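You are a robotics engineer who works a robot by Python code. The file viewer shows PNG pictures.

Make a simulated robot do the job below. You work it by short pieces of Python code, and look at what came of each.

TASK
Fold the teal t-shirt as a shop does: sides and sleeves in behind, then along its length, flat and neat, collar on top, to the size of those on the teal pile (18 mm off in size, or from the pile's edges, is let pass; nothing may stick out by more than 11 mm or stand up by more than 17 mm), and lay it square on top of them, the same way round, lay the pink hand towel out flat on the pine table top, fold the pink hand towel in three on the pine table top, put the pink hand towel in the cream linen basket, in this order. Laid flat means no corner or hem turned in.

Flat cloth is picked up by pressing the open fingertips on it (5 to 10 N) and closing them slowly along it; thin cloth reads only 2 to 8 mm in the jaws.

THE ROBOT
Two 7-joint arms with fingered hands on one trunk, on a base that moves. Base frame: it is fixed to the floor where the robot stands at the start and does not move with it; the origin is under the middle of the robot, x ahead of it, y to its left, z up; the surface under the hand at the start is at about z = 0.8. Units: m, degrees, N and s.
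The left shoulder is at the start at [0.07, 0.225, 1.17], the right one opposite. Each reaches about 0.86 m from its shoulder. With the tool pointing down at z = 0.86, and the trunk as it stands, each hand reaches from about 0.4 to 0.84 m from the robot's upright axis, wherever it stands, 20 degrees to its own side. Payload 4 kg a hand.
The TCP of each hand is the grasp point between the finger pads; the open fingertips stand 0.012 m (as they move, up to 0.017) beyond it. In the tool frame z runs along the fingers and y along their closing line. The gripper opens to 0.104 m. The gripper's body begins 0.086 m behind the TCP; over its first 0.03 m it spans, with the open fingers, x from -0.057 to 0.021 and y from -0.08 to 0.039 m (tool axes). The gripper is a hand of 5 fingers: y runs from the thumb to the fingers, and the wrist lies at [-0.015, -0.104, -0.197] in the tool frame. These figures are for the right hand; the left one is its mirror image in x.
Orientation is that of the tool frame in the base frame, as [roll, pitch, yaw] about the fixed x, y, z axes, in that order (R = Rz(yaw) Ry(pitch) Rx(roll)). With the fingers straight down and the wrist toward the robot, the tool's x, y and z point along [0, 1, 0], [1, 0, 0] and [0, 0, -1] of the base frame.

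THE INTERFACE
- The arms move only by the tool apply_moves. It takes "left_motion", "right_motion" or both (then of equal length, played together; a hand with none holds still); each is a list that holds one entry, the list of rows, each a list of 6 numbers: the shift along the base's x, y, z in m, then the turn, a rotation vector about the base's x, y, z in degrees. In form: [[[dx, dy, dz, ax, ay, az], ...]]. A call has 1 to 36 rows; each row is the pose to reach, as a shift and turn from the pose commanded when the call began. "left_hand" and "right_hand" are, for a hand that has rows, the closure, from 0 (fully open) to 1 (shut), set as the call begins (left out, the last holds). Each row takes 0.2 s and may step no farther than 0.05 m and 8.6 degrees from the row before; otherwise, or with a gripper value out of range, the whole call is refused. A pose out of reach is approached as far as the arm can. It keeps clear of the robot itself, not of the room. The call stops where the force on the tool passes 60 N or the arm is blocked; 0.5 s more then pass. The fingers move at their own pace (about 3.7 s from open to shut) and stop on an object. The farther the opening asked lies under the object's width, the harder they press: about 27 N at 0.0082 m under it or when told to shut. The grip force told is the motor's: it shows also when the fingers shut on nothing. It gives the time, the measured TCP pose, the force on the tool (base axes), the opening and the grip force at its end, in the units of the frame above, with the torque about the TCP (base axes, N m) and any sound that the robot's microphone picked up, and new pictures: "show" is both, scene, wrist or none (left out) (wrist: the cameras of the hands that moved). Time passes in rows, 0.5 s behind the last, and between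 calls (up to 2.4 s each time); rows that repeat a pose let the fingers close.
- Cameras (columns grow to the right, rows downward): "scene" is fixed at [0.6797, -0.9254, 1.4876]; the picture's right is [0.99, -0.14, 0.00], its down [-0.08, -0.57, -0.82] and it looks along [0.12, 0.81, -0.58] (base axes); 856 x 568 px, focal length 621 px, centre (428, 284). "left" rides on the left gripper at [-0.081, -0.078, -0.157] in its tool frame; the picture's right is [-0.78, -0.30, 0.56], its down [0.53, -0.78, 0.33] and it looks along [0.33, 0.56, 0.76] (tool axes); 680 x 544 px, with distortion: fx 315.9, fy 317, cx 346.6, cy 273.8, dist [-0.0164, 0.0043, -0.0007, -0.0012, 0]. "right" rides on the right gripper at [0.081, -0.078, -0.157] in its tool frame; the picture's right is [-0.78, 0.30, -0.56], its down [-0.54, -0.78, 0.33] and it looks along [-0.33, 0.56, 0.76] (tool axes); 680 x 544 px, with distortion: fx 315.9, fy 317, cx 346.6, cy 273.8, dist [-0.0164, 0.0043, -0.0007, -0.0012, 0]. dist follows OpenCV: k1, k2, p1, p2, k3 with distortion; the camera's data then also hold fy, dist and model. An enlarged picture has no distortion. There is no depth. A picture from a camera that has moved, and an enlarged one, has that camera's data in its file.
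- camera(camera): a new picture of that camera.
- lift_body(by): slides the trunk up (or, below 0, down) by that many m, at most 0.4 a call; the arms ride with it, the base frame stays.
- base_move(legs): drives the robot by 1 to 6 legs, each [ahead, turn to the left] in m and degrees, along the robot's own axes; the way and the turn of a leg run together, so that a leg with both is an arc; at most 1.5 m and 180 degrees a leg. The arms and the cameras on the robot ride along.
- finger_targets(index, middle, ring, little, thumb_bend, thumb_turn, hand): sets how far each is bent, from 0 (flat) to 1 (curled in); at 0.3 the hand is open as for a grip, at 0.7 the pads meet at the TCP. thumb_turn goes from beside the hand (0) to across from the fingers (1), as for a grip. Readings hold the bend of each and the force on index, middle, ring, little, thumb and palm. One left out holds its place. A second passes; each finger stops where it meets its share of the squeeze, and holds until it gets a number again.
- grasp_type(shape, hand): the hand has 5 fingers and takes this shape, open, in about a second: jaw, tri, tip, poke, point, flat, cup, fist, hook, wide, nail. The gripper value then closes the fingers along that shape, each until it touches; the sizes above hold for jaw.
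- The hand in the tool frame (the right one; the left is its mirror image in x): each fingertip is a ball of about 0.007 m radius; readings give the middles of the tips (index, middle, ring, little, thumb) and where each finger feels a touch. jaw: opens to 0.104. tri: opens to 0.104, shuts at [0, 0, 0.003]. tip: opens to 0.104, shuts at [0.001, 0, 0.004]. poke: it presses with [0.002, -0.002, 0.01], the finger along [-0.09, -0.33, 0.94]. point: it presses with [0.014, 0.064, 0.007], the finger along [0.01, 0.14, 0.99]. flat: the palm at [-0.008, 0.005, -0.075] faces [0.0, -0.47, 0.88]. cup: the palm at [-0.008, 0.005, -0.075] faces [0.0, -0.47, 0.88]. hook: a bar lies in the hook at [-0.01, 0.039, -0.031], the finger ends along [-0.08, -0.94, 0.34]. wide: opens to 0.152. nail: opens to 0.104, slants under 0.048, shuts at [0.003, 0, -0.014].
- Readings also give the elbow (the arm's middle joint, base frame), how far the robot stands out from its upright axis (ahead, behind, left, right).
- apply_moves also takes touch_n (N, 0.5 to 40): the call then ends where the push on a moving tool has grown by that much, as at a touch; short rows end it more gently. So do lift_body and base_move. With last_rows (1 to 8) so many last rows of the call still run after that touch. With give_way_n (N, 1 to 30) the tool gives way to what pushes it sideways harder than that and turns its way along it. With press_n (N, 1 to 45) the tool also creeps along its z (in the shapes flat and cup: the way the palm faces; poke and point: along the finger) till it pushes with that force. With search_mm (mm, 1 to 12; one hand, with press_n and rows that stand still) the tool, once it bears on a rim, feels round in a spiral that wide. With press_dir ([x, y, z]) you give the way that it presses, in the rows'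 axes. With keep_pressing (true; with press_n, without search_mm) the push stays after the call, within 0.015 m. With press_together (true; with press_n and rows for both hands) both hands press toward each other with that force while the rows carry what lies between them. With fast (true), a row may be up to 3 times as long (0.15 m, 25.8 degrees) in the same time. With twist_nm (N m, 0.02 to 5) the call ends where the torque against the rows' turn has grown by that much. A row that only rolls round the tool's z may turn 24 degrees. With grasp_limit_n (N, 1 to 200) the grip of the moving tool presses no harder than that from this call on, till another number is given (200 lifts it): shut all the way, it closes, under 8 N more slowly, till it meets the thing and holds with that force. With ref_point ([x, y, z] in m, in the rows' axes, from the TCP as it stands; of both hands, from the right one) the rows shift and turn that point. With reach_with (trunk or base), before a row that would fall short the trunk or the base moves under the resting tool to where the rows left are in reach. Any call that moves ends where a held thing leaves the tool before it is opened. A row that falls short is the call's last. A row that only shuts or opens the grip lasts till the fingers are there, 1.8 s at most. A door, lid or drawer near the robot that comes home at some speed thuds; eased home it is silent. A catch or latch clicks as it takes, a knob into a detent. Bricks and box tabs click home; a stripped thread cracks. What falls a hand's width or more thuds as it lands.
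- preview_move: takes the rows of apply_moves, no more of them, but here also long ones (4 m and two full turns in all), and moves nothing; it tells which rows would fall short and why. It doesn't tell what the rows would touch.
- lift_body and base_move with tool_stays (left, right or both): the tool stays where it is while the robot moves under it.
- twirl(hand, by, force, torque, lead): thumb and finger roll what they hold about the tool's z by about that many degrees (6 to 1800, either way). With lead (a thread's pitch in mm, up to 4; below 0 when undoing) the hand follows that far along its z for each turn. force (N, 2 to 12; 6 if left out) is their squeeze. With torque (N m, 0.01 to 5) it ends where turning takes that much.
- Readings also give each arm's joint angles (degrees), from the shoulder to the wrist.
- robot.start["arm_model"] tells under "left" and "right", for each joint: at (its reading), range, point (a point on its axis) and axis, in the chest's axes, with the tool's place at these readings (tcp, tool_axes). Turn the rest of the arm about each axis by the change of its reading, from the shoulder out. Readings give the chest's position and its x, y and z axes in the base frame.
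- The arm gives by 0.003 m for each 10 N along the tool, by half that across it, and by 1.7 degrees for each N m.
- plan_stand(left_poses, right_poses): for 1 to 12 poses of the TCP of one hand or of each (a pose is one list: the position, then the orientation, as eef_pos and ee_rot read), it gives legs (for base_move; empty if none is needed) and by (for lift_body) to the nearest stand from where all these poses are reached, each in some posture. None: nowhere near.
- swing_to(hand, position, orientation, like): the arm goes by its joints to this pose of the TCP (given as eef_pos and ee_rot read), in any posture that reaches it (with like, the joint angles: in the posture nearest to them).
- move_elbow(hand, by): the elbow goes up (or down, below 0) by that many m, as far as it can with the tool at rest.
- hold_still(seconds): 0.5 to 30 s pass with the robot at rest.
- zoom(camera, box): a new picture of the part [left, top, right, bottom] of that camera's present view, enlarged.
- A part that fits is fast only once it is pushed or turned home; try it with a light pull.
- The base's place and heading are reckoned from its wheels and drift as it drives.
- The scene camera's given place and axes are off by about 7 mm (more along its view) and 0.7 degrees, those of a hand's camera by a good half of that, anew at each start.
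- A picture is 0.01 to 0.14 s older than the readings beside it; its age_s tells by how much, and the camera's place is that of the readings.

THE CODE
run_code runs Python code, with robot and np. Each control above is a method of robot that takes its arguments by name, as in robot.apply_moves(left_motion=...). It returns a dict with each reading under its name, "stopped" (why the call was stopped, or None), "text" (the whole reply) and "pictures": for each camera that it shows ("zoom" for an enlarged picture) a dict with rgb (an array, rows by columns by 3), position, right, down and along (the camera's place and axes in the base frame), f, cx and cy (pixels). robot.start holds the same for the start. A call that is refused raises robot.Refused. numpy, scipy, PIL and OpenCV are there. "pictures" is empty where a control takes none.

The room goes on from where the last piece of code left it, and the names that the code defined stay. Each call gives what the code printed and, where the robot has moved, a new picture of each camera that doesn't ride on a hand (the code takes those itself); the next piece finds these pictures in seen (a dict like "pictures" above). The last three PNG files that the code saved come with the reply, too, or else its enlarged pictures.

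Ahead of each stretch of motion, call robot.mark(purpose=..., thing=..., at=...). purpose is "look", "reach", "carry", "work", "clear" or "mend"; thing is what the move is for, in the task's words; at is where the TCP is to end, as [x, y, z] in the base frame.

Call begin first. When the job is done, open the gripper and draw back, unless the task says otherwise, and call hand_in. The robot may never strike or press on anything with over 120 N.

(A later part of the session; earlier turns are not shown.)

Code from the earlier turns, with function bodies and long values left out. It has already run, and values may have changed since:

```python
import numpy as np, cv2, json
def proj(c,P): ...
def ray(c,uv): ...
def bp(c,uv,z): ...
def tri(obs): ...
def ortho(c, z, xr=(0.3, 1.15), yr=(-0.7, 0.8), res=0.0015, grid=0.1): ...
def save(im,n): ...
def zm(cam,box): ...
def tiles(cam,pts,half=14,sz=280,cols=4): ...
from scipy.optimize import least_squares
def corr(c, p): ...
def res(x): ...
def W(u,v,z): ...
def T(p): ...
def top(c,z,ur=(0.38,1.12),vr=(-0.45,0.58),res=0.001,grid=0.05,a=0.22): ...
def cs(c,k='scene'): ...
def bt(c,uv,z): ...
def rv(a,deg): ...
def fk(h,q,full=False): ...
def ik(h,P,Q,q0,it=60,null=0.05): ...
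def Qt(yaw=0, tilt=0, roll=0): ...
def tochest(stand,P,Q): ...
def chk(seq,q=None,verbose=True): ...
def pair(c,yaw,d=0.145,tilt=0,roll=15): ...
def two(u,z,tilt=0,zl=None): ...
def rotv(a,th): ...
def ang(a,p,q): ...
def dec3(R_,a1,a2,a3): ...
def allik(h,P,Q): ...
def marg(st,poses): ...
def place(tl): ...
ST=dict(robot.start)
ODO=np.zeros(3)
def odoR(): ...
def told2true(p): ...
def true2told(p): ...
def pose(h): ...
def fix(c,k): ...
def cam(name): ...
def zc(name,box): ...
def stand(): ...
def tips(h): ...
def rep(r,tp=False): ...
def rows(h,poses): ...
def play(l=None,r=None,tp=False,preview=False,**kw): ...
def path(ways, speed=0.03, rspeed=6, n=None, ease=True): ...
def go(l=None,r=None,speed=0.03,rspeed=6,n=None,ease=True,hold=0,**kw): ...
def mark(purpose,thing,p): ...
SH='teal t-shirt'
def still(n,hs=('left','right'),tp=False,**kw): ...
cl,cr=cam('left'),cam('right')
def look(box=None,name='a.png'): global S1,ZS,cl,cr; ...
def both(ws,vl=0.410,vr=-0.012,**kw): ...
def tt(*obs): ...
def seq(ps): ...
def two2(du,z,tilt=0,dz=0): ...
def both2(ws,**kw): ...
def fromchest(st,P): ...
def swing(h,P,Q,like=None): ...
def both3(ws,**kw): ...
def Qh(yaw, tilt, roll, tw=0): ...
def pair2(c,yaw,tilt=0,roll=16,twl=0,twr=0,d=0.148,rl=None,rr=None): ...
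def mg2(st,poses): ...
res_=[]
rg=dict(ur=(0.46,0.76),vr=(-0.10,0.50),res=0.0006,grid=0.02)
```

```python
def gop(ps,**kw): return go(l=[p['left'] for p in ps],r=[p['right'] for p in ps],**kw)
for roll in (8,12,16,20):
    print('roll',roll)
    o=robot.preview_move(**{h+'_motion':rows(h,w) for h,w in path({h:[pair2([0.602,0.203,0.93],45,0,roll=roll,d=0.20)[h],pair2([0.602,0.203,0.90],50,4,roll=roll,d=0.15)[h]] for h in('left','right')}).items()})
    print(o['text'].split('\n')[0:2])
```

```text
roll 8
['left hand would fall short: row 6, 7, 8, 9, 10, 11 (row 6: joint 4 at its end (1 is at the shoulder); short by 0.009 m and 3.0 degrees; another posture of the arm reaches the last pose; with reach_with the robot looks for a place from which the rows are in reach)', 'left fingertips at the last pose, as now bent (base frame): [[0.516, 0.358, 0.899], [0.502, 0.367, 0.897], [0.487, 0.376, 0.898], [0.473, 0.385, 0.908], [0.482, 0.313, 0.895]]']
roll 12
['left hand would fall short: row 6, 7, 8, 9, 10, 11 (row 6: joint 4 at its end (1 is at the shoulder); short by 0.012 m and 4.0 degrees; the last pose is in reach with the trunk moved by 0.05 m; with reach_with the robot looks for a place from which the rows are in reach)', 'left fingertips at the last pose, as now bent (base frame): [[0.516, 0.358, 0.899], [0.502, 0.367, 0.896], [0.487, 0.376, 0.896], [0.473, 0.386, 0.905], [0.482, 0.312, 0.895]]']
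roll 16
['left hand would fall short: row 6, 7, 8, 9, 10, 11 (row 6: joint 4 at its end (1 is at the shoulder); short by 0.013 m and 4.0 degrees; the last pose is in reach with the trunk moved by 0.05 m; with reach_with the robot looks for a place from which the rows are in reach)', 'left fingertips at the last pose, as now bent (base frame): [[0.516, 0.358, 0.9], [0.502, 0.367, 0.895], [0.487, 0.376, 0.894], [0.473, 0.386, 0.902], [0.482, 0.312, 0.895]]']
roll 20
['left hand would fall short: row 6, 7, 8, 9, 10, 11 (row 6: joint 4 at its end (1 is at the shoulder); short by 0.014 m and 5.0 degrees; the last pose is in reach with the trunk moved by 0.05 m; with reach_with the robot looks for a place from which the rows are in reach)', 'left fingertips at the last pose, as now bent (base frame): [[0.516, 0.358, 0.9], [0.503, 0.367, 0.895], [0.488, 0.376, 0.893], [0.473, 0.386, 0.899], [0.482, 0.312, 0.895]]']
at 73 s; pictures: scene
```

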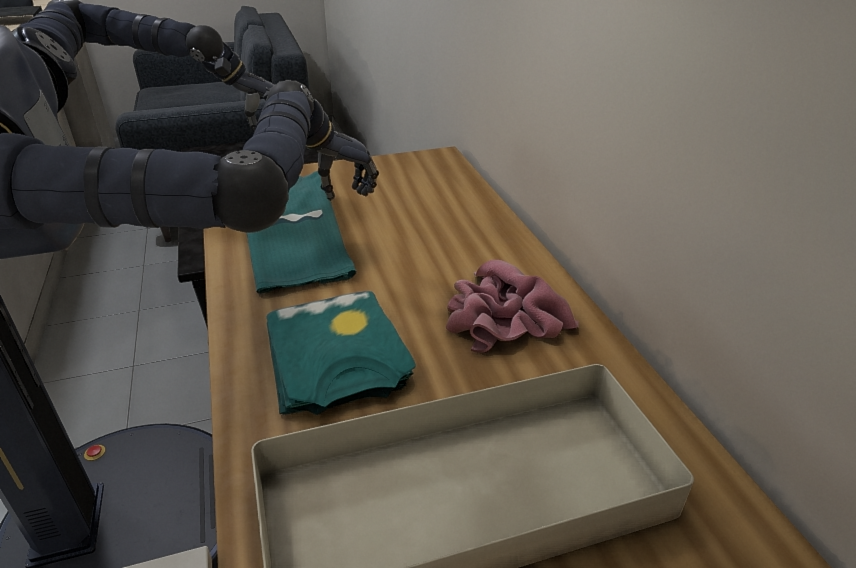

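```python
def leg(st,d,a):
    u,v,hd,z=st; h=np.radians(hd); A=np.radians(a)
    c=d*(np.sin(A/2)/(A/2) if abs(A)>1e-6 else 1)
    return (u+c*np.cos(h+A/2),v+c*np.sin(h+A/2),hd+a,z)
st0=stand()
for legs in ([(0,35)],[(-0.05,35)],[(-0.08,30)],[(-0.08,38)],[(0,40),(-0.08,0)],[(0,45),(-0.12,-8)],[(0,60),(-0.12,-22)]):
    st=st0
    for l_ in legs: st=leg(st,*l_)
    for zc_ in (1.17,1.23):
        s2=st[:3]+(zc_,)
        print(legs,np.round(s2,2),[mg2(s2,pair2([0.602,0.203,z],90,4,d=0.15)) for z in (0.815,0.9,0.97,1.05)])
a=allik('left',*tochest((0.074,-0.058,40,1.17),*pair2([0.602,0.203,0.815],90,4,d=0.15)['left']))
for m,q,e in zip(*a):
    if m>-3: print(round(m),np.round(q).astype(int),np.round(e,2))
```

```text
[(0, 35)] [ 1.300e-01 -1.000e-02  3.492e+01  1.170e+00] [[4, 62], [3, 58], [5, 54], [11, 48]]
[(0, 35)] [ 1.300e-01 -1.000e-02  3.492e+01  1.230e+00] [[10, 57], [5, 62], [4, 58], [5, 52]]
[(-0.05, 35)] [ 9.000e-02 -2.000e-02  3.492e+01  1.170e+00] [[12, 49], [10, 55], [12, 51], [17, 45]]
[(-0.05, 35)] [ 9.000e-02 -2.000e-02  3.492e+01  1.230e+00] [[14, 40], [10, 52], [10, 54], [12, 49]]
[(-0.08, 30)] [ 0.06 -0.03 29.92  1.17] [[13, 28], [11, 38], [14, 41], [18, 40]]
[(-0.08, 30)] [ 0.06 -0.03 29.92  1.23] [[16, 14], [12, 32], [12, 39], [14, 41]]
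[(-0.08, 38)] [ 6.000e-02 -3.000e-02  3.792e+01  1.170e+00] [[13, 42], [13, 50], [12, 49], [13, 43]]
[(-0.08, 38)] [ 6.000e-02 -3.000e-02  3.792e+01  1.230e+00] [[13, 32], [13, 45], [12, 51], [13, 48]]
[(0, 40), (-0.08, 0)] [ 0.07 -0.06 39.92  1.17] [[14, 45], [14, 52], [15, 51], [16, 45]]
[(0, 40), (-0.08, 0)] [ 0.07 -0.06 39.92  1.23] [[15, 35], [15, 48], [14, 53], [15, 49]]
[(0, 45), (-0.12, -8)] [ 0.04 -0.09 36.92  1.17] [[18, 20], [18, 31], [19, 35], [19, 33]]
[(0, 45), (-0.12, -8)] [ 0.04 -0.09 36.92  1.23] [[18, -99], [18, 24], [19, 32], [18, 35]]
[(0, 60), (-0.12, -22)] [ 0.06 -0.1  37.92  1.17] [[20, 25], [20, 35], [20, 39], [20, 37]]
[(0, 60), (-0.12, -22)] [ 0.06 -0.1  37.92  1.23] [[20, 8], [19, 29], [20, 36], [19, 39]]
-1 [ 21 -23 -44  81 -44 -99  91] [ 0.19  0.09 -0.27]
-1 [  24  -20  -48   81  -39 -102   95] [ 0.21  0.1  -0.27]
-1 [  27  -18  -52   81  -33 -104   98] [ 0.22  0.11 -0.27]
8 [  31  -15  -55   81  -28 -106  101] [ 0.24  0.12 -0.26]
7 [  34  -13  -59   81  -22 -108  105] [ 0.25  0.13 -0.26]
6 [  37  -11  -63   81  -17 -109  109] [ 0.27  0.14 -0.25]
5 [  41  -10  -67   81  -11 -110  113] [ 0.29  0.15 -0.24]
4 [  44   -8  -71   81   -5 -111  118] [ 0.3   0.16 -0.23]
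4 [  48   -7  -76   81    1 -111  122] [ 0.31  0.16 -0.21]
4 [  52   -7  -80   81    7 -111  126] [ 0.33  0.17 -0.2 ]
5 [  55   -6  -84   81   13 -110  130] [ 0.34  0.17 -0.18]
6 [  59   -6  -88   81   19 -109  134] [ 0.35  0.17 -0.17]
8 [  63   -6  -93   81   25 -107  138] [ 0.36  0.17 -0.15]
10 [  67   -6  -97   81   30 -105  142] [ 0.37  0.17 -0.13]
12 [  71   -7 -101   81   35 -103  146] [ 0.38  0.17 -0.11]
14 [  74   -8 -105   81   41 -101  149] [ 0.38  0.16 -0.09]
14 [  78   -9 -109   81   45  -98  152] [ 0.38  0.16 -0.07]
13 [  81  -10 -113   81   50  -95  154] [ 0.39  0.15 -0.06]
11 [  85  -12 -117   81   55  -92  157] [ 0.39  0.14 -0.04]
9 [  88  -14 -121   81   59  -88  159] [ 0.39  0.13 -0.02]
7 [  92  -16 -125   81   64  -85  161] [ 0.38  0.12 -0.  ]
5 [  95  -18 -129   81   68  -81  163] [0.38 0.11 0.01]
3 [  98  -20 -133   81   72  -78  164] [0.37 0.1  0.03]
0 [ 101  -23 -136   81   76  -74  165] [0.37 0.08 0.04]
-3 [ 103  -26 -140   81   81  -70  166] [0.36 0.07 0.05]
-2 [ 19 -25 -41  81 -48 -96  89] [ 0.18  0.07 -0.27]
at 73 s; pictures: none, as the robot has not moved
```

```python
HIST={}
HIST['a']=(cl,cr,ZS)
mark('reach',SH,[0.527,0.203,0.82])
r=rep(robot.base_move(legs=[[-0.07,38]],tool_stays='both'))
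app=[pair2([0.615,0.205,0.93],50,2,roll=12,d=0.22),pair2([0.602,0.203,0.88],85,4,roll=16,d=0.16),pair2([0.602,0.203,0.85],90,4.3,roll=16,d=0.15)]
o=gop(app+[pair2([0.602,0.203,0.816],90,4.3,roll=16,d=0.15),pair2([0.602,0.203,1.03],90,4.3,roll=16,d=0.15)],preview=True)
look()
```

```text
t 79.2 stopped None stand [ 7.500e-02 -2.800e-02  3.802e+01  1.170e+00]
  l [0.5954 0.3815 0.9498] y [0.99 0.1  0.01] z [ 0.01 -0.06 -1.  ] F [-0.3, 2.1, 1.6] w 0.0409 g 0.1 ff [0.1, 0.1, 0.0, 0.0, 0.0, 0.0] q [ 68  14 -57  73  53 -71  17]
  r [0.6997 0.0481 0.9497] y [0.93 0.36 0.  ] z [-0.03  0.08 -1.  ] F [0.2, 0.5, -0.3] w 0.0417 g 0.2 ff [0.0, 0.0, 0.0, 0.0, 0.0, 0.0] q [ 85  71 -89 116  54 -68  71]
every row is in reach
left fingertips at the last pose, as now bent (base frame): [[0.488, 0.316, 1.03], [0.472, 0.313, 1.025], [0.455, 0.311, 1.025], [0.437, 0.309, 1.032], [0.492, 0.259, 1.025]]
right fingertips at the last pose, as now bent (base frame): [[0.623, 0.338, 1.03], [0.639, 0.341, 1.026], [0.655, 0.344, 1.025], [0.673, 0.348, 1.032], [0.638, 0.283, 1.025]]
at 79 s; pictures: scene, a.png
```

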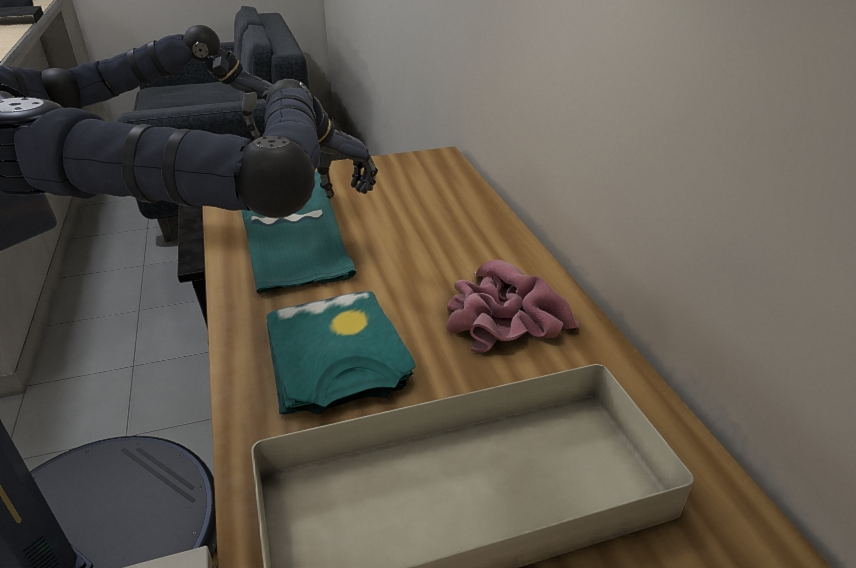

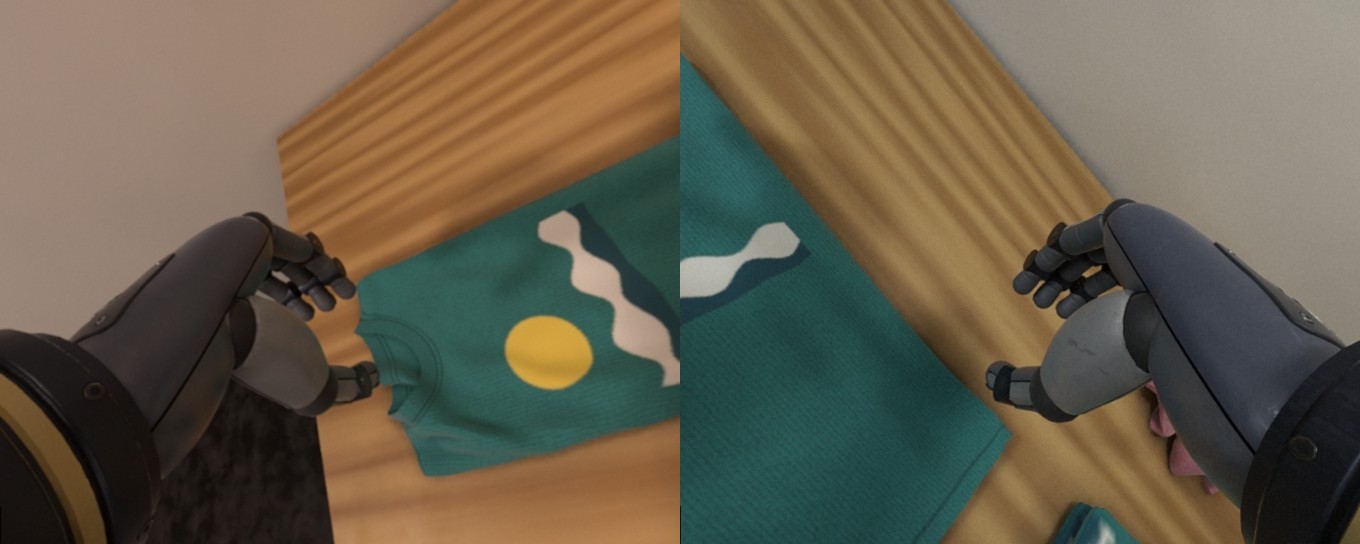

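```python
HM={}
m=np.full((544,680),255,np.uint8); cv2.fillPoly(m,[np.array([(0,310),(150,250),(250,195),(330,220),(372,280),(400,400),(330,440),(200,450),(170,544),(0,544)])],0); HM['left']=m; HM['right']=m[:,::-1].copy()
def topm(c,k,z,**rg):
    im=top(c,z,grid=0,**rg); d=dict(c)
    d['rgb']=np.repeat((HM[k] if k in HM else np.full(c['rgb'].shape[:2],255,np.uint8))[...,None],3,2)
    return im,(top(d,z,grid=0,**rg)[...,0]>250)
def feat_(im,mask):
    im=im.astype(np.float32)+8; out=[]
    for g in (np.log(im.sum(2)),np.log(im[...,0]/im[...,1])):
        w=mask.astype(np.float32); b=lambda s: cv2.GaussianBlur(g*w,(0,0),s)/(cv2.GaussianBlur(w,(0,0),s)+1e-4)
        out.append(b(1.5)-b(8))
    return np.stack(out,-1)
def register(pairs,rg,x0=(0,0,0),boxes=None):
    # pairs: (ref cam, kind, new cam, kind, z). gives the shift (du,dv,deg) that takes new onto ref
    D=[]; res=rg['res']
    for cr_,kr,cn,kn,z in pairs:
        a,ma=topm(cr_,kr,z,**rg); b,mb=topm(cn,kn,z,**rg)
        fa,fb=feat_(a,ma),feat_(b,mb); k=np.ones((25,25),np.uint8)
        mm=cv2.erode((ma&mb).astype(np.uint8),k)>0
        I,J=np.nonzero(mm[::2,::2]); I*=2;J*=2
        U=rg['ur'][1]-I*res; V=rg['vr'][1]-J*res
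        if boxes is not None:
            ok=np.zeros(len(U),bool)
            for u0,u1,v0,v1 in boxes: ok|=(U>u0)&(U<u1)&(V>v0)&(V<v1)
            I,J,U,V=I[ok],J[ok],U[ok],V[ok]
        D.append((fa,fb[I,J],U,V))
    from scipy.ndimage import map_coordinates
    def f(x):
        o=[]; c,s=np.cos(np.radians(x[2])),np.sin(np.radians(x[2]))
        for fa,fbv,U,V in D:
            U2=c*U-s*V+x[0]/1000; V2=s*U+c*V+x[1]/1000
            for ch in (0,1): o.append(map_coordinates(fa[...,ch],[(rg['ur'][1]-U2)/res,(rg['vr'][1]-V2)/res],order=1,mode='nearest')-fbv[:,ch])
        return np.concatenate(o)
    so=least_squares(f,np.array(x0,float),loss='soft_l1',f_scale=0.03,diff_step=None,x_scale=[1,1,0.1],jac='3-point')
    print('shift',np.round(so.x,2),'rms',np.sqrt(np.mean(f(np.zeros(3))**2)).round(4),np.sqrt(np.mean(so.fun**2)).round(4),[len(d[2]) for d in D])
    return so.x*np.array([.001,.001,1])
def addodo(x):
    global ODO
    ODO=np.r_[(rv([0,0,1],x[2])@np.r_[ODO[:2],0])[:2]+x[:2],ODO[2]+x[2]]; print('ODO',ODO)
rg1=dict(ur=(0.43,1.08),vr=(-0.10,0.52),res=0.001)
x=register([(HIST['a'][0],'left',cl,'left',0.81),(HIST['a'][1],'right',cr,'right',0.81)],rg1)
print(rv([0,0,1],x[2])@np.array([0.6,0.2,0])+np.r_[x[:2],0]-[0.6,0.2,0])
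```

```text
shift [-0.36 -0.05  0.21] rms 0.0262 0.0094 [48025, 42651]
[-0.00110183  0.00215533  0.        ]
at 79 s; pictures: none, as the robot has not moved
```

```python
addodo(x)
mark('reach',SH,[0.527,0.203,0.845])
r=gop([pair2([0.615,0.205,0.93],50,2,roll=12,d=0.22),pair2([0.602,0.203,0.88],85,4,roll=16,d=0.16),pair2([0.602,0.203,0.845],90,4.3,roll=16,d=0.15)],left_hand=0.56,right_hand=0.56,tp=True)
print(ST['left_elbow'],ST['right_elbow'])
look([190,100,420,280])
```

```text
ODO [-3.63093854e-04 -4.73887043e-05  2.10473456e-01]
t 83.0 stopped None stand [ 7.400e-02 -2.800e-02  3.823e+01  1.170e+00]
  l [0.5268 0.2031 0.8446] y [0.   1.   0.08] z [ 0.28  0.07 -0.96] F [1.2, 0.2, 2.2] w 0.0451 g 0.2 ff [0.0, 0.1, 0.1, 0.0, 0.0, 0.1] q [  64   -8  -90   84   25 -114  139]
    tips [[0.5337, 0.233, 0.8446], [0.5176, 0.2338, 0.8406], [0.5005, 0.2336, 0.8393], [0.4819, 0.2356, 0.8472], [0.5274, 0.1729, 0.8394]]
  r [0.6769 0.2029 0.8454] y [-0.    1.    0.08] z [-0.28  0.07 -0.96] F [-0.5, -0.3, -0.1] w 0.0448 g 0.1 ff [0.0, 0.1, 0.1, 0.1, 0.0, 0.0] q [ 69  43 -79  66 116 -54 -39]
    tips [[0.6698, 0.2334, 0.8452], [0.6864, 0.2333, 0.841], [0.7018, 0.2329, 0.8404], [0.7213, 0.2355, 0.8477], [0.6761, 0.1726, 0.8399]]
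  > left joints allow a turn about the tool's z of: [230.0, -40.0]
  > right joints allow a turn about the tool's z of: [170.0, -40.0]
[0.201, 0.358, 1.027] [0.607, -0.078, 1.08]
at 83 s; pictures: scene, a.png, b.png
```

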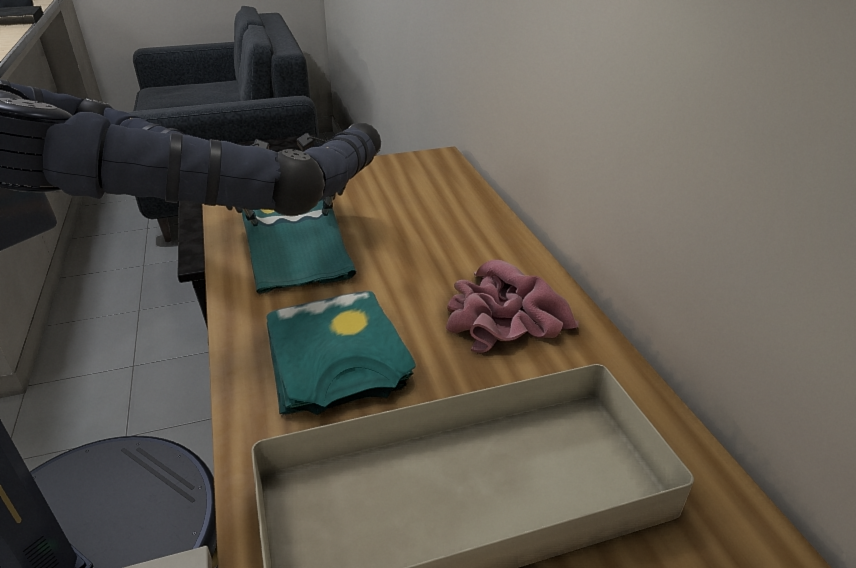

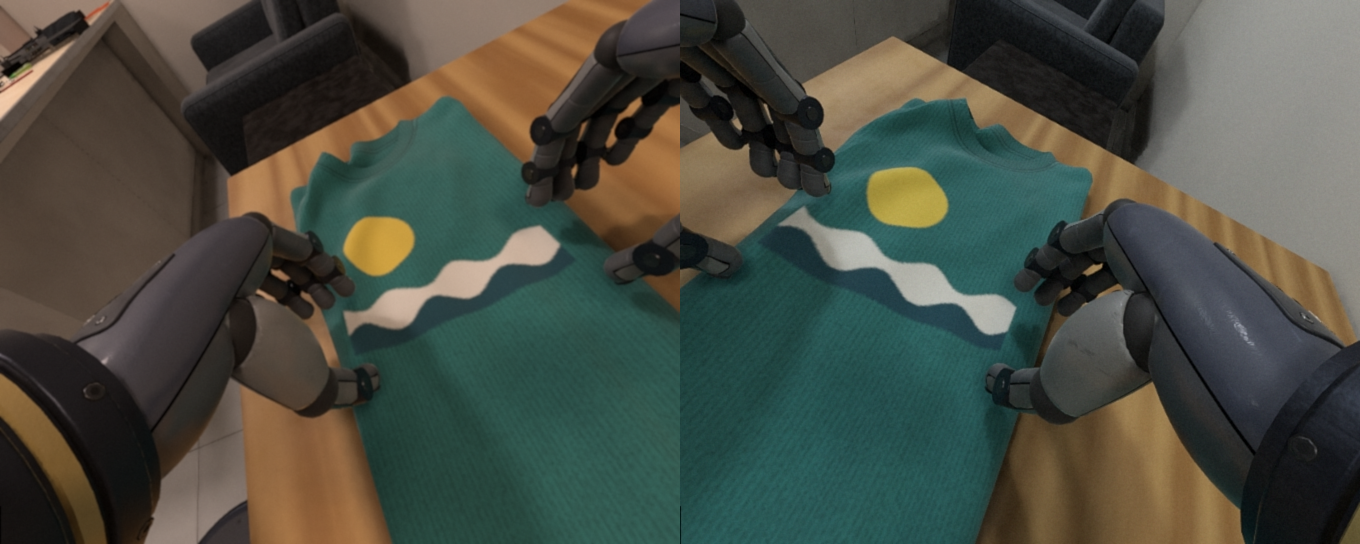

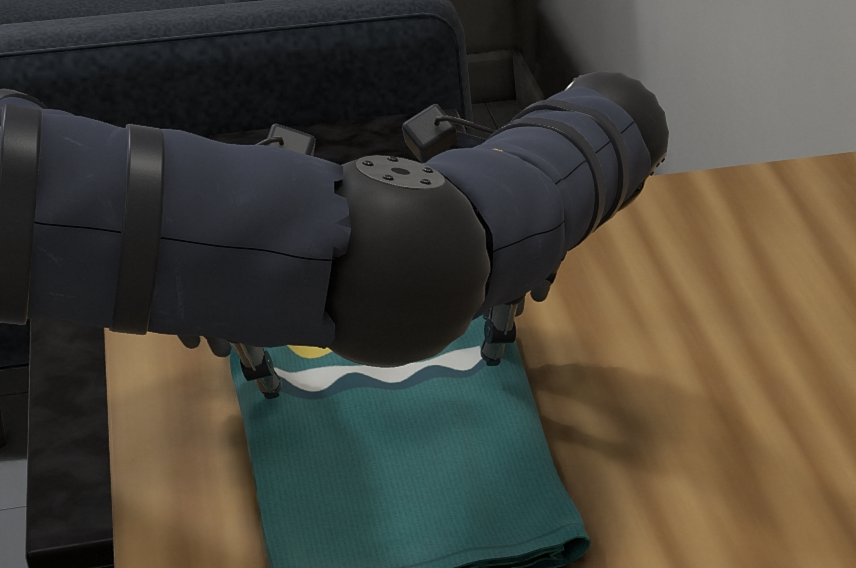

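```python
HIST['b']=(cl,cr,ZS)
tt((cl,(325,152)),(cr,(285,99)))
tt((cl,(379,245)),(cr,(228,197)))
tt((cl,(352,143)),(cr,(322,124)))
tt((cl,(354,355)),(cr,(80,240)))
tt((cl,(574,259)),(cr,(321,349)))
def dense(c1,k1,c2,k2,zs,rg,win=9,m1=None,m2=None):
    sc=[]
    for z in zs:
        a,ma=topm(c1,k1,z,**rg); b,mb=topm(c2,k2,z,**rg)
        fa,fb=[np.log(i.astype(np.float32).sum(2)+10) for i in (a,b)]
        fa,fb=[cv2.GaussianBlur(f,(0,0),0.8)-cv2.GaussianBlur(f,(0,0),4) for f in (fa,fb)]
        g=lambda f:cv2.GaussianBlur(f,(0,0),win)
        s=g(fa*fb)/np.sqrt(g(fa*fa)*g(fb*fb)+1e-12); s[~(ma&mb)]=-1; sc.append(s)
    sc=np.array(sc); return np.array(zs)[sc.argmax(0)],sc.max(0)
zl=zc('left',[270,70,560,302]); zr=zc('right',[110,70,430,326])
save(np.hstack([zl['rgb'],zr['rgb']]),'a.png')
for ro in (12,14):
    o=gop([pair2([0.602,0.203,0.816],90,3.3,roll=ro,d=0.15),pair2([0.602,0.203,1.03],90,3.3,roll=ro,d=0.15)],preview=True)
```

```text
[0.5566 0.403  0.8404] [[-0.3, -0.7], [-0.3, 0.8]]
[0.5648 0.2816 0.8165] [[-0.5, -1.2], [-0.6, 1.3]]
[0.589  0.4495 0.807 ] [[-0.3, -0.7], [-0.3, 0.8]]
[0.5185 0.1972 0.8247] [[-0.2, -0.5], [-0.4, 0.6]]
[0.6744 0.202  0.8102] [[0.3, 0.4], [0.2, -0.5]]
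every row is in reach
left fingertips at the last pose, as now bent (base frame): [[0.489, 0.316, 1.03], [0.473, 0.313, 1.026], [0.456, 0.31, 1.026], [0.438, 0.31, 1.035], [0.493, 0.255, 1.026]]
right fingertips at the last pose, as now bent (base frame): [[0.624, 0.338, 1.029], [0.641, 0.341, 1.025], [0.657, 0.344, 1.026], [0.675, 0.348, 1.035], [0.64, 0.279, 1.025]]
every row is in reach
left fingertips at the last pose, as now bent (base frame): [[0.49, 0.316, 1.03], [0.473, 0.313, 1.026], [0.456, 0.311, 1.026], [0.438, 0.31, 1.034], [0.494, 0.255, 1.026]]
right fingertips at the last pose, as now bent (base frame): [[0.624, 0.338, 1.029], [0.64, 0.341, 1.025], [0.657, 0.344, 1.025], [0.675, 0.348, 1.033], [0.64, 0.279, 1.025]]
at 83 s; pictures: scene, a.png
```

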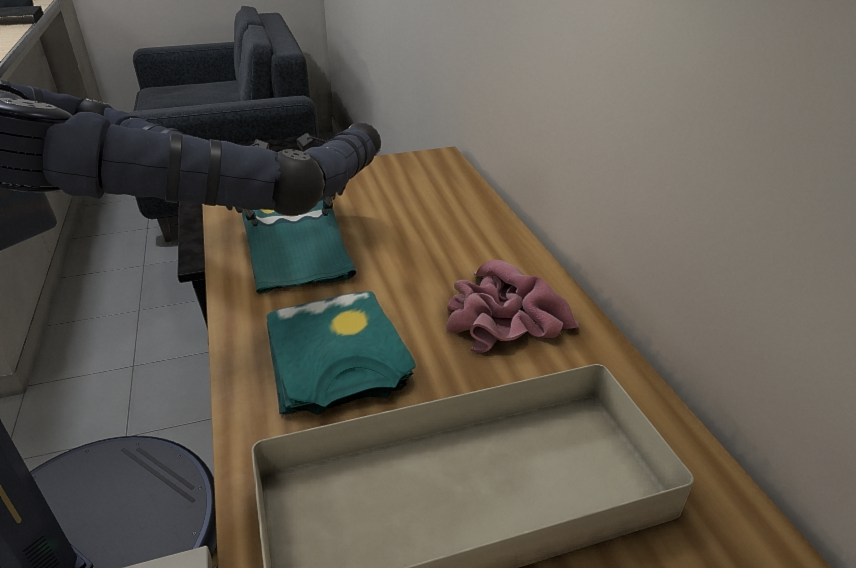

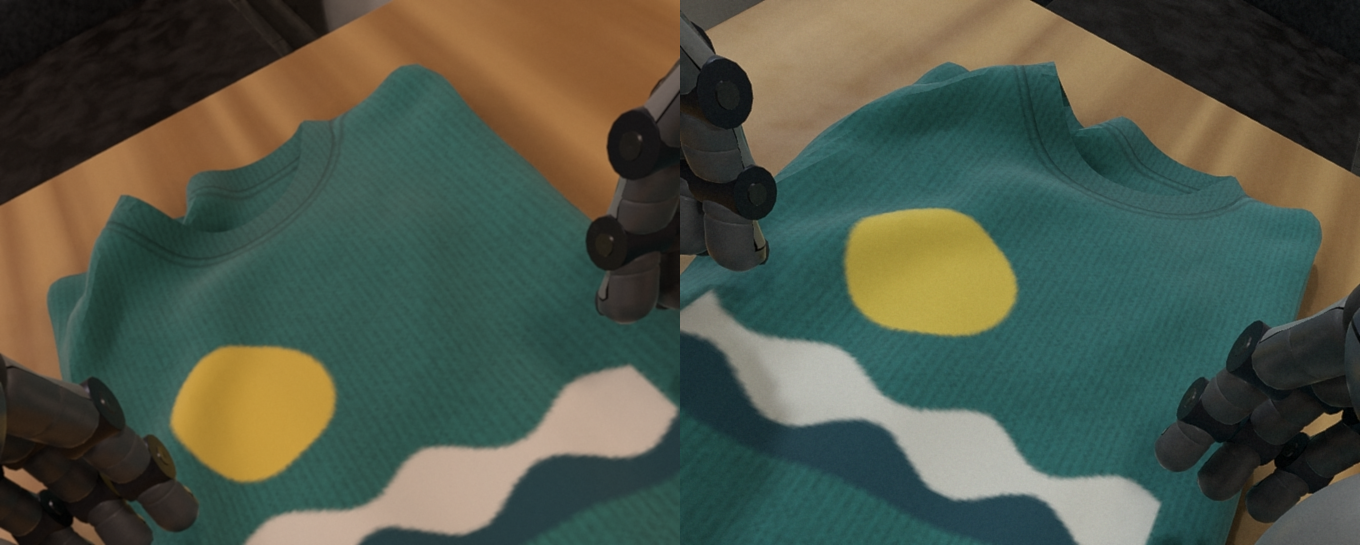

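```python
mark('reach',SH,[0.527,0.203,0.816])
PK=lambda z: pair2([0.602,0.2025,z],90,3.6,roll=13,d=0.15)
r=gop([PK(0.819)],n=4)
r=gop([PK(0.8145)],n=1,hold=3,press_n=7,tp=True)
look()
```

```text
t 84.3 stopped None stand [ 7.400e-02 -2.800e-02  3.823e+01  1.170e+00]
  l [0.527  0.2024 0.8195] y [-0.    1.    0.06] z [ 0.23  0.06 -0.97] F [3.1, -0.7, 4.3] w 0.0451 g 0.1 ff [0.0, 0.0, 0.1, 0.1, 0.0, 0.1] q [  62   -9  -90   79   25 -111  137]
  r [0.6771 0.2022 0.8188] y [0.   1.   0.06] z [-0.22  0.06 -0.97] F [-1.1, -0.5, -0.3] w 0.0448 g 0.1 ff [0.1, 0.0, 0.1, 0.0, 0.0, 0.0] q [ 67  42 -80  68 112 -49 -39]
  > left joints allow a turn about the tool's z of: [230.0, -40.0]
  > right joints allow a turn about the tool's z of: [170.0, -50.0]
t 85.5 stopped None stand [ 7.400e-02 -2.800e-02  3.823e+01  1.170e+00]
  l [0.5263 0.2017 0.8173] y [-0.    1.    0.06] z [ 0.23  0.06 -0.97] F [3.4, 0.8, 6.7] w 0.0459 g 0.0 ff [0.1, 0.0, 0.0, 0.1, 0.0, 0.0] q [  61   -9  -90   79   25 -111  137]
    tips [[0.533, 0.2316, 0.8164], [0.5167, 0.2322, 0.8132], [0.4995, 0.2319, 0.8127], [0.4813, 0.2339, 0.8215], [0.5276, 0.172, 0.8126]]
  r [0.6773 0.203  0.8163] y [0.   1.   0.06] z [-0.22  0.06 -0.97] F [-0.2, -1.7, 8.5] w 0.0465 g 0.1 ff [0.0, 0.1, 0.1, 0.0, 0.0, 0.0] q [ 66  42 -80  66 112 -50 -40]
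    tips [[0.6706, 0.2336, 0.8153], [0.6873, 0.2333, 0.8121], [0.7028, 0.2328, 0.8124], [0.7218, 0.2353, 0.8209], [0.6747, 0.1718, 0.8115]]
  > left joints allow a turn about the tool's z of: [230.0, -40.0]
  > right joints allow a turn about the tool's z of: [170.0, -40.0]
at 86 s; pictures: scene, a.png
```

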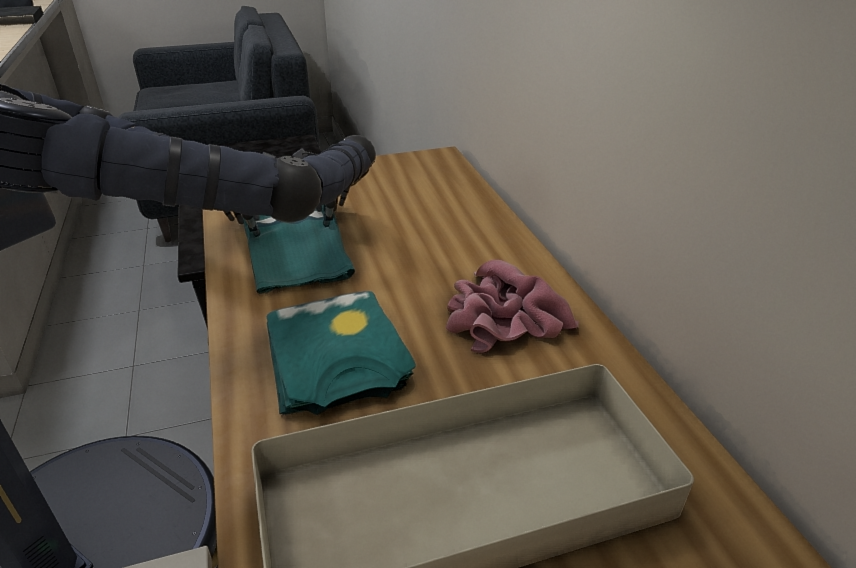

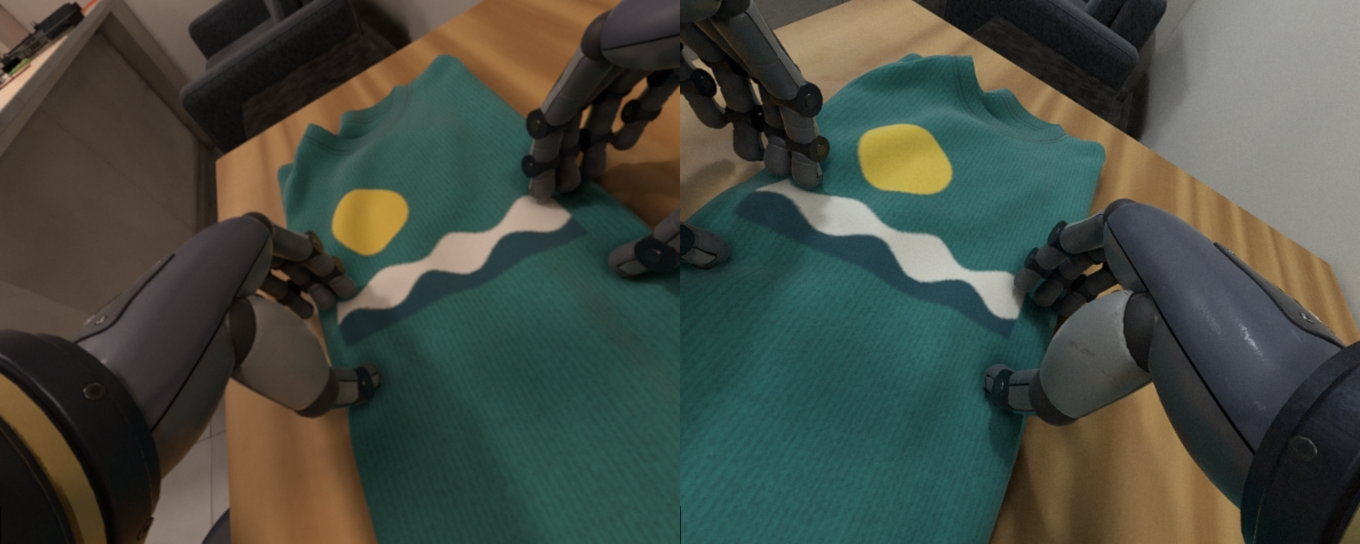

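```python
mark('work',SH,[0.527,0.203,0.816])
Pl,Ql=pose('left'); Pr,Qr=pose('right')
r=play([(Pl+[0,0,-0.001],Ql)]*9,[(Pr,Qr)]*9,left_hand=1,right_hand=1,press_n=8.5,grasp_limit_n=15,tp=True)
look([220,170,390,300])
```

```text
t 87.8 stopped None stand [ 7.400e-02 -2.800e-02  3.823e+01  1.170e+00]
  l [0.5262 0.2016 0.8175] y [-0.    1.    0.06] z [ 0.23  0.06 -0.97] F [2.5, 1.0, 8.2] w 0.0 g 14.2 ff [0.1, 0.0, 0.0, 0.0, 0.0, 0.0] q [  61   -9  -90   79   25 -111  137]
    tips [[0.5337, 0.2085, 0.8142], [0.5171, 0.2051, 0.8103], [0.4986, 0.2022, 0.8113], [0.4826, 0.2031, 0.8201], [0.5286, 0.1866, 0.8125]]
  r [0.6759 0.2043 0.8164] y [0.   1.   0.07] z [-0.23  0.07 -0.97] F [-0.7, -2.5, 9.7] w 0.0028 g 11.8 ff [0.0, 0.0, 0.1, 0.1, 0.2, 0.0] q [ 66  42 -80  67 113 -49 -40]
    tips [[0.6673, 0.2095, 0.8136], [0.6858, 0.2166, 0.8115], [0.7033, 0.2051, 0.8104], [0.7209, 0.2064, 0.8177], [0.674, 0.1905, 0.8113]]
  > left joints allow a turn about the tool's z of: [230.0, -40.0]
  > right joints allow a turn about the tool's z of: [170.0, -40.0]
at 89 s; pictures: scene, a.png, b.png
```

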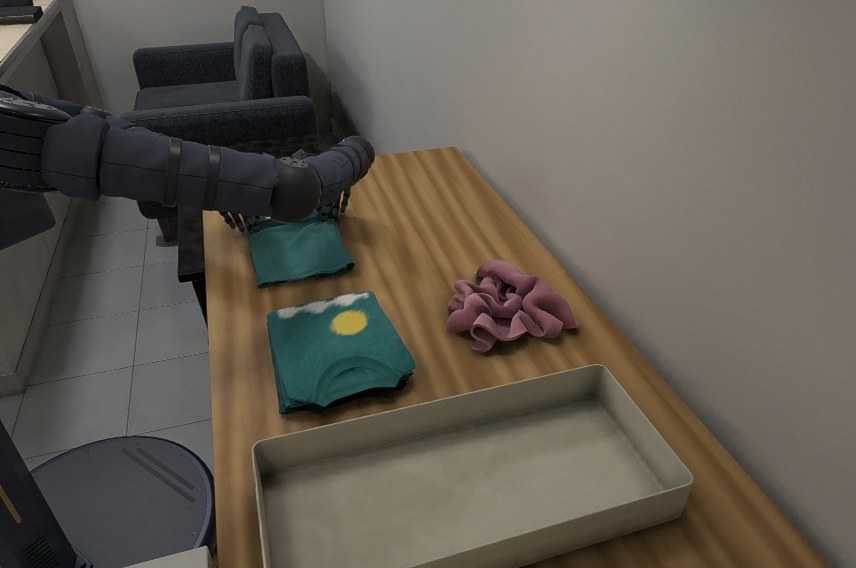

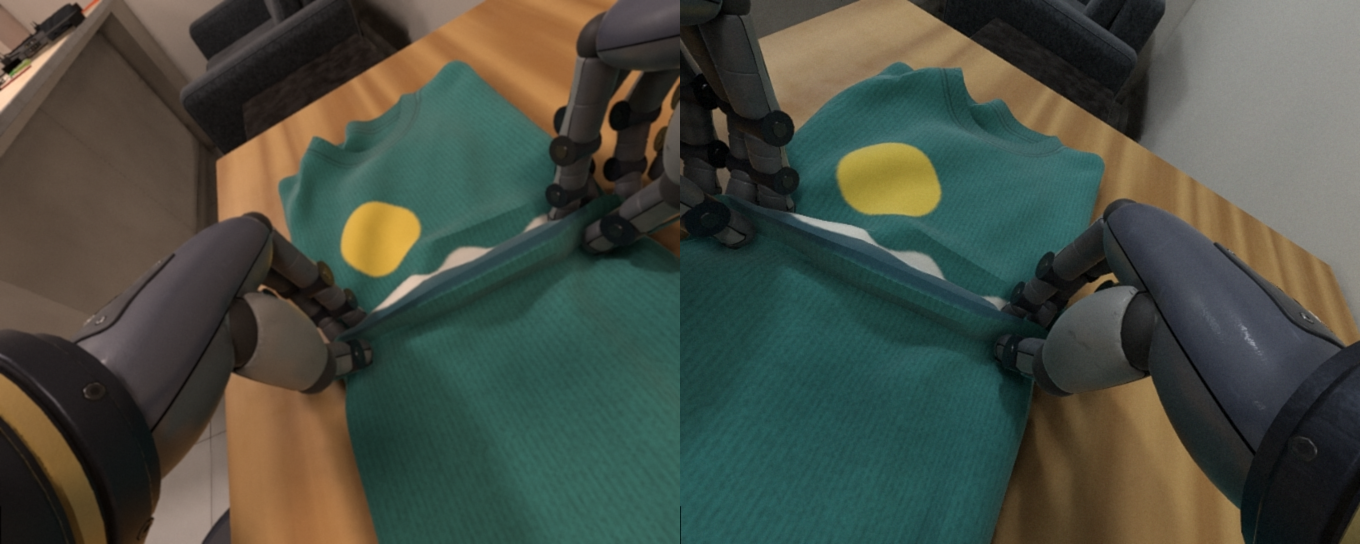

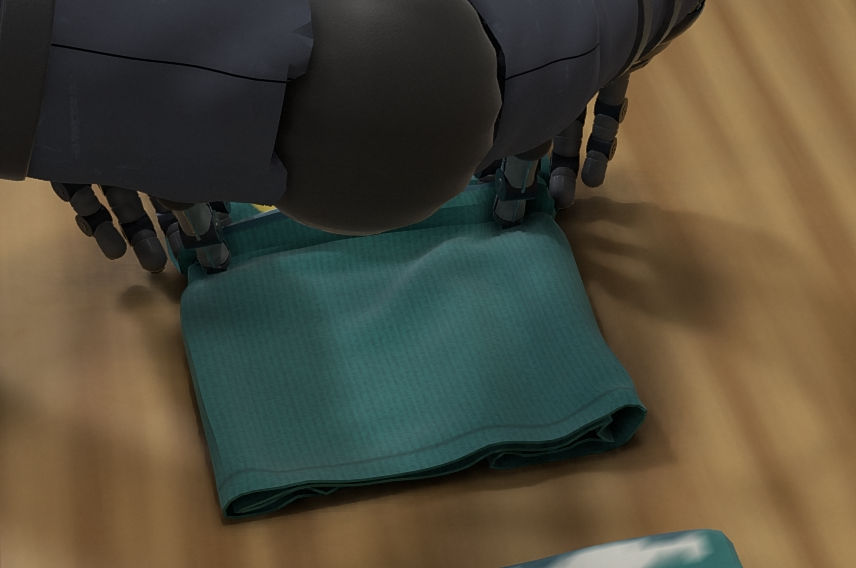

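```python
mark('work',SH,[0.527,0.203,0.97])
r=gop([pair2([0.602,0.2025,0.86],90,3,roll=13,d=0.151),pair2([0.602,0.2025,0.975],90,1,roll=13,d=0.151)],speed=0.02)
look([200,110,400,290])
```

```text
t 91.1 stopped None stand [ 7.400e-02 -2.800e-02  3.823e+01  1.171e+00]
  l [0.5271 0.203  0.9715] y [0.   1.   0.02] z [ 0.22  0.02 -0.98] F [0.5, 0.2, -1.0] w 0.0 g 15.0 ff [0.0, 0.1, 0.0, 0.0, 0.1, 0.0] q [  88   -8  -90   87   56 -115  143]
  r [0.6777 0.2013 0.9686] y [-0.    1.    0.01] z [-0.22  0.01 -0.97] F [-0.5, -1.7, -1.3] w 0.0 g 15.0 ff [0.0, 0.0, 0.0, 0.1, 0.0, 0.0] q [ 82  45 -80  74 110 -64 -25]
  > left joints allow a turn about the tool's z of: [120.0, -30.0]
  > right joints allow a turn about the tool's z of: [170.0, -60.0]
at 91 s; pictures: scene, a.png, b.png
```

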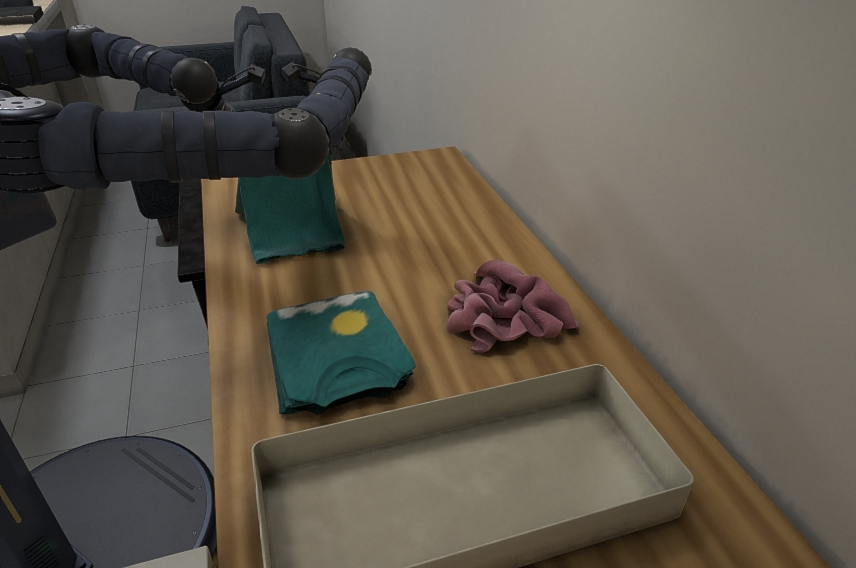

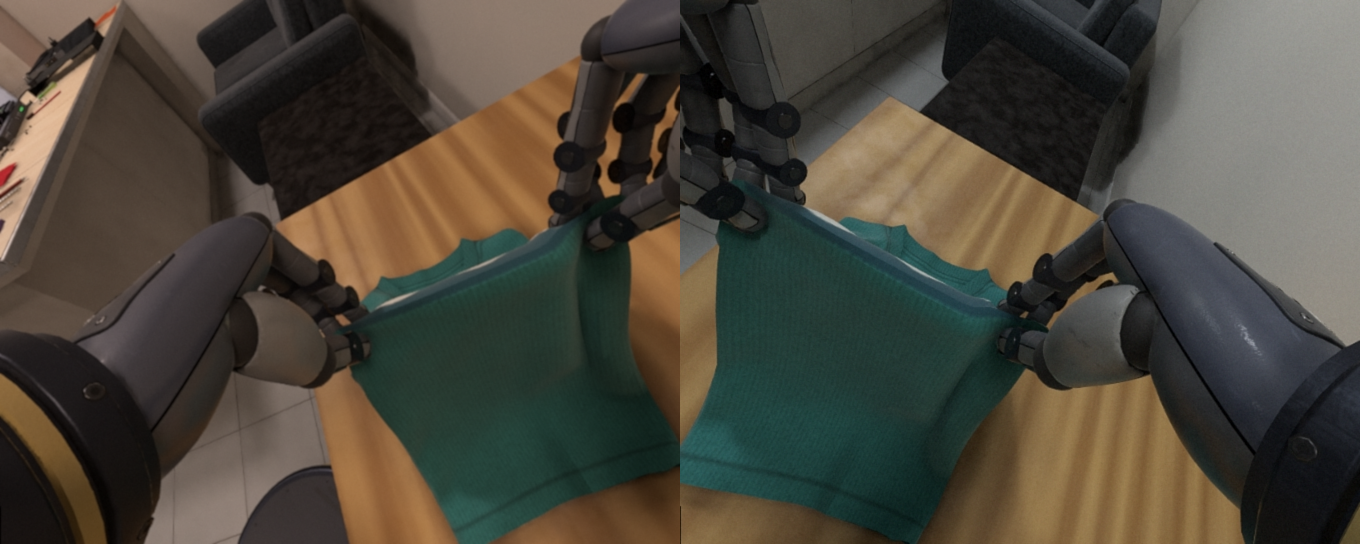

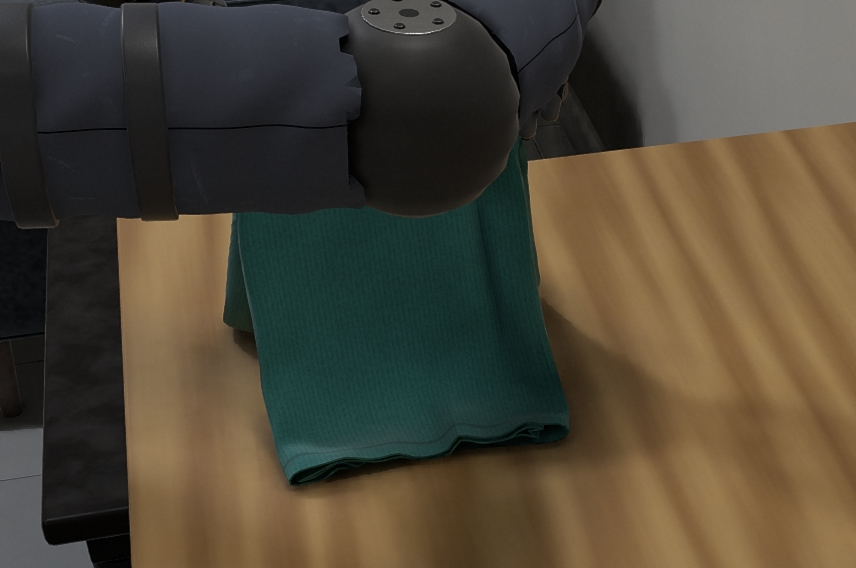

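```python
HIST['c']=(cl,cr,ZS)
mark('carry',SH,[0.527,0.203,1.12])
r=rep(robot.lift_body(by=0.15))
look([190,60,420,270])
```

```text
t 93.9 stopped None stand [ 7.400e-02 -2.800e-02  3.823e+01  1.319e+00]
  l [0.5273 0.2037 1.1211] y [0.   1.   0.02] z [ 0.22  0.02 -0.98] F [1.0, -0.4, 0.3] w 0.0 g 14.8 ff [0.1, 0.0, 0.0, 0.1, 0.0, 0.0] q [  89   -8  -90   87   56 -115  144]
  r [0.6777 0.2016 1.1178] y [-0.    1.    0.01] z [-0.22  0.01 -0.97] F [-0.7, -0.4, -1.0] w 0.0 g 15.3 ff [0.1, 0.0, 0.1, 0.1, 0.0, 0.1] q [ 83  46 -81  74 111 -63 -25]
at 95 s; pictures: scene, a.png, b.png
```

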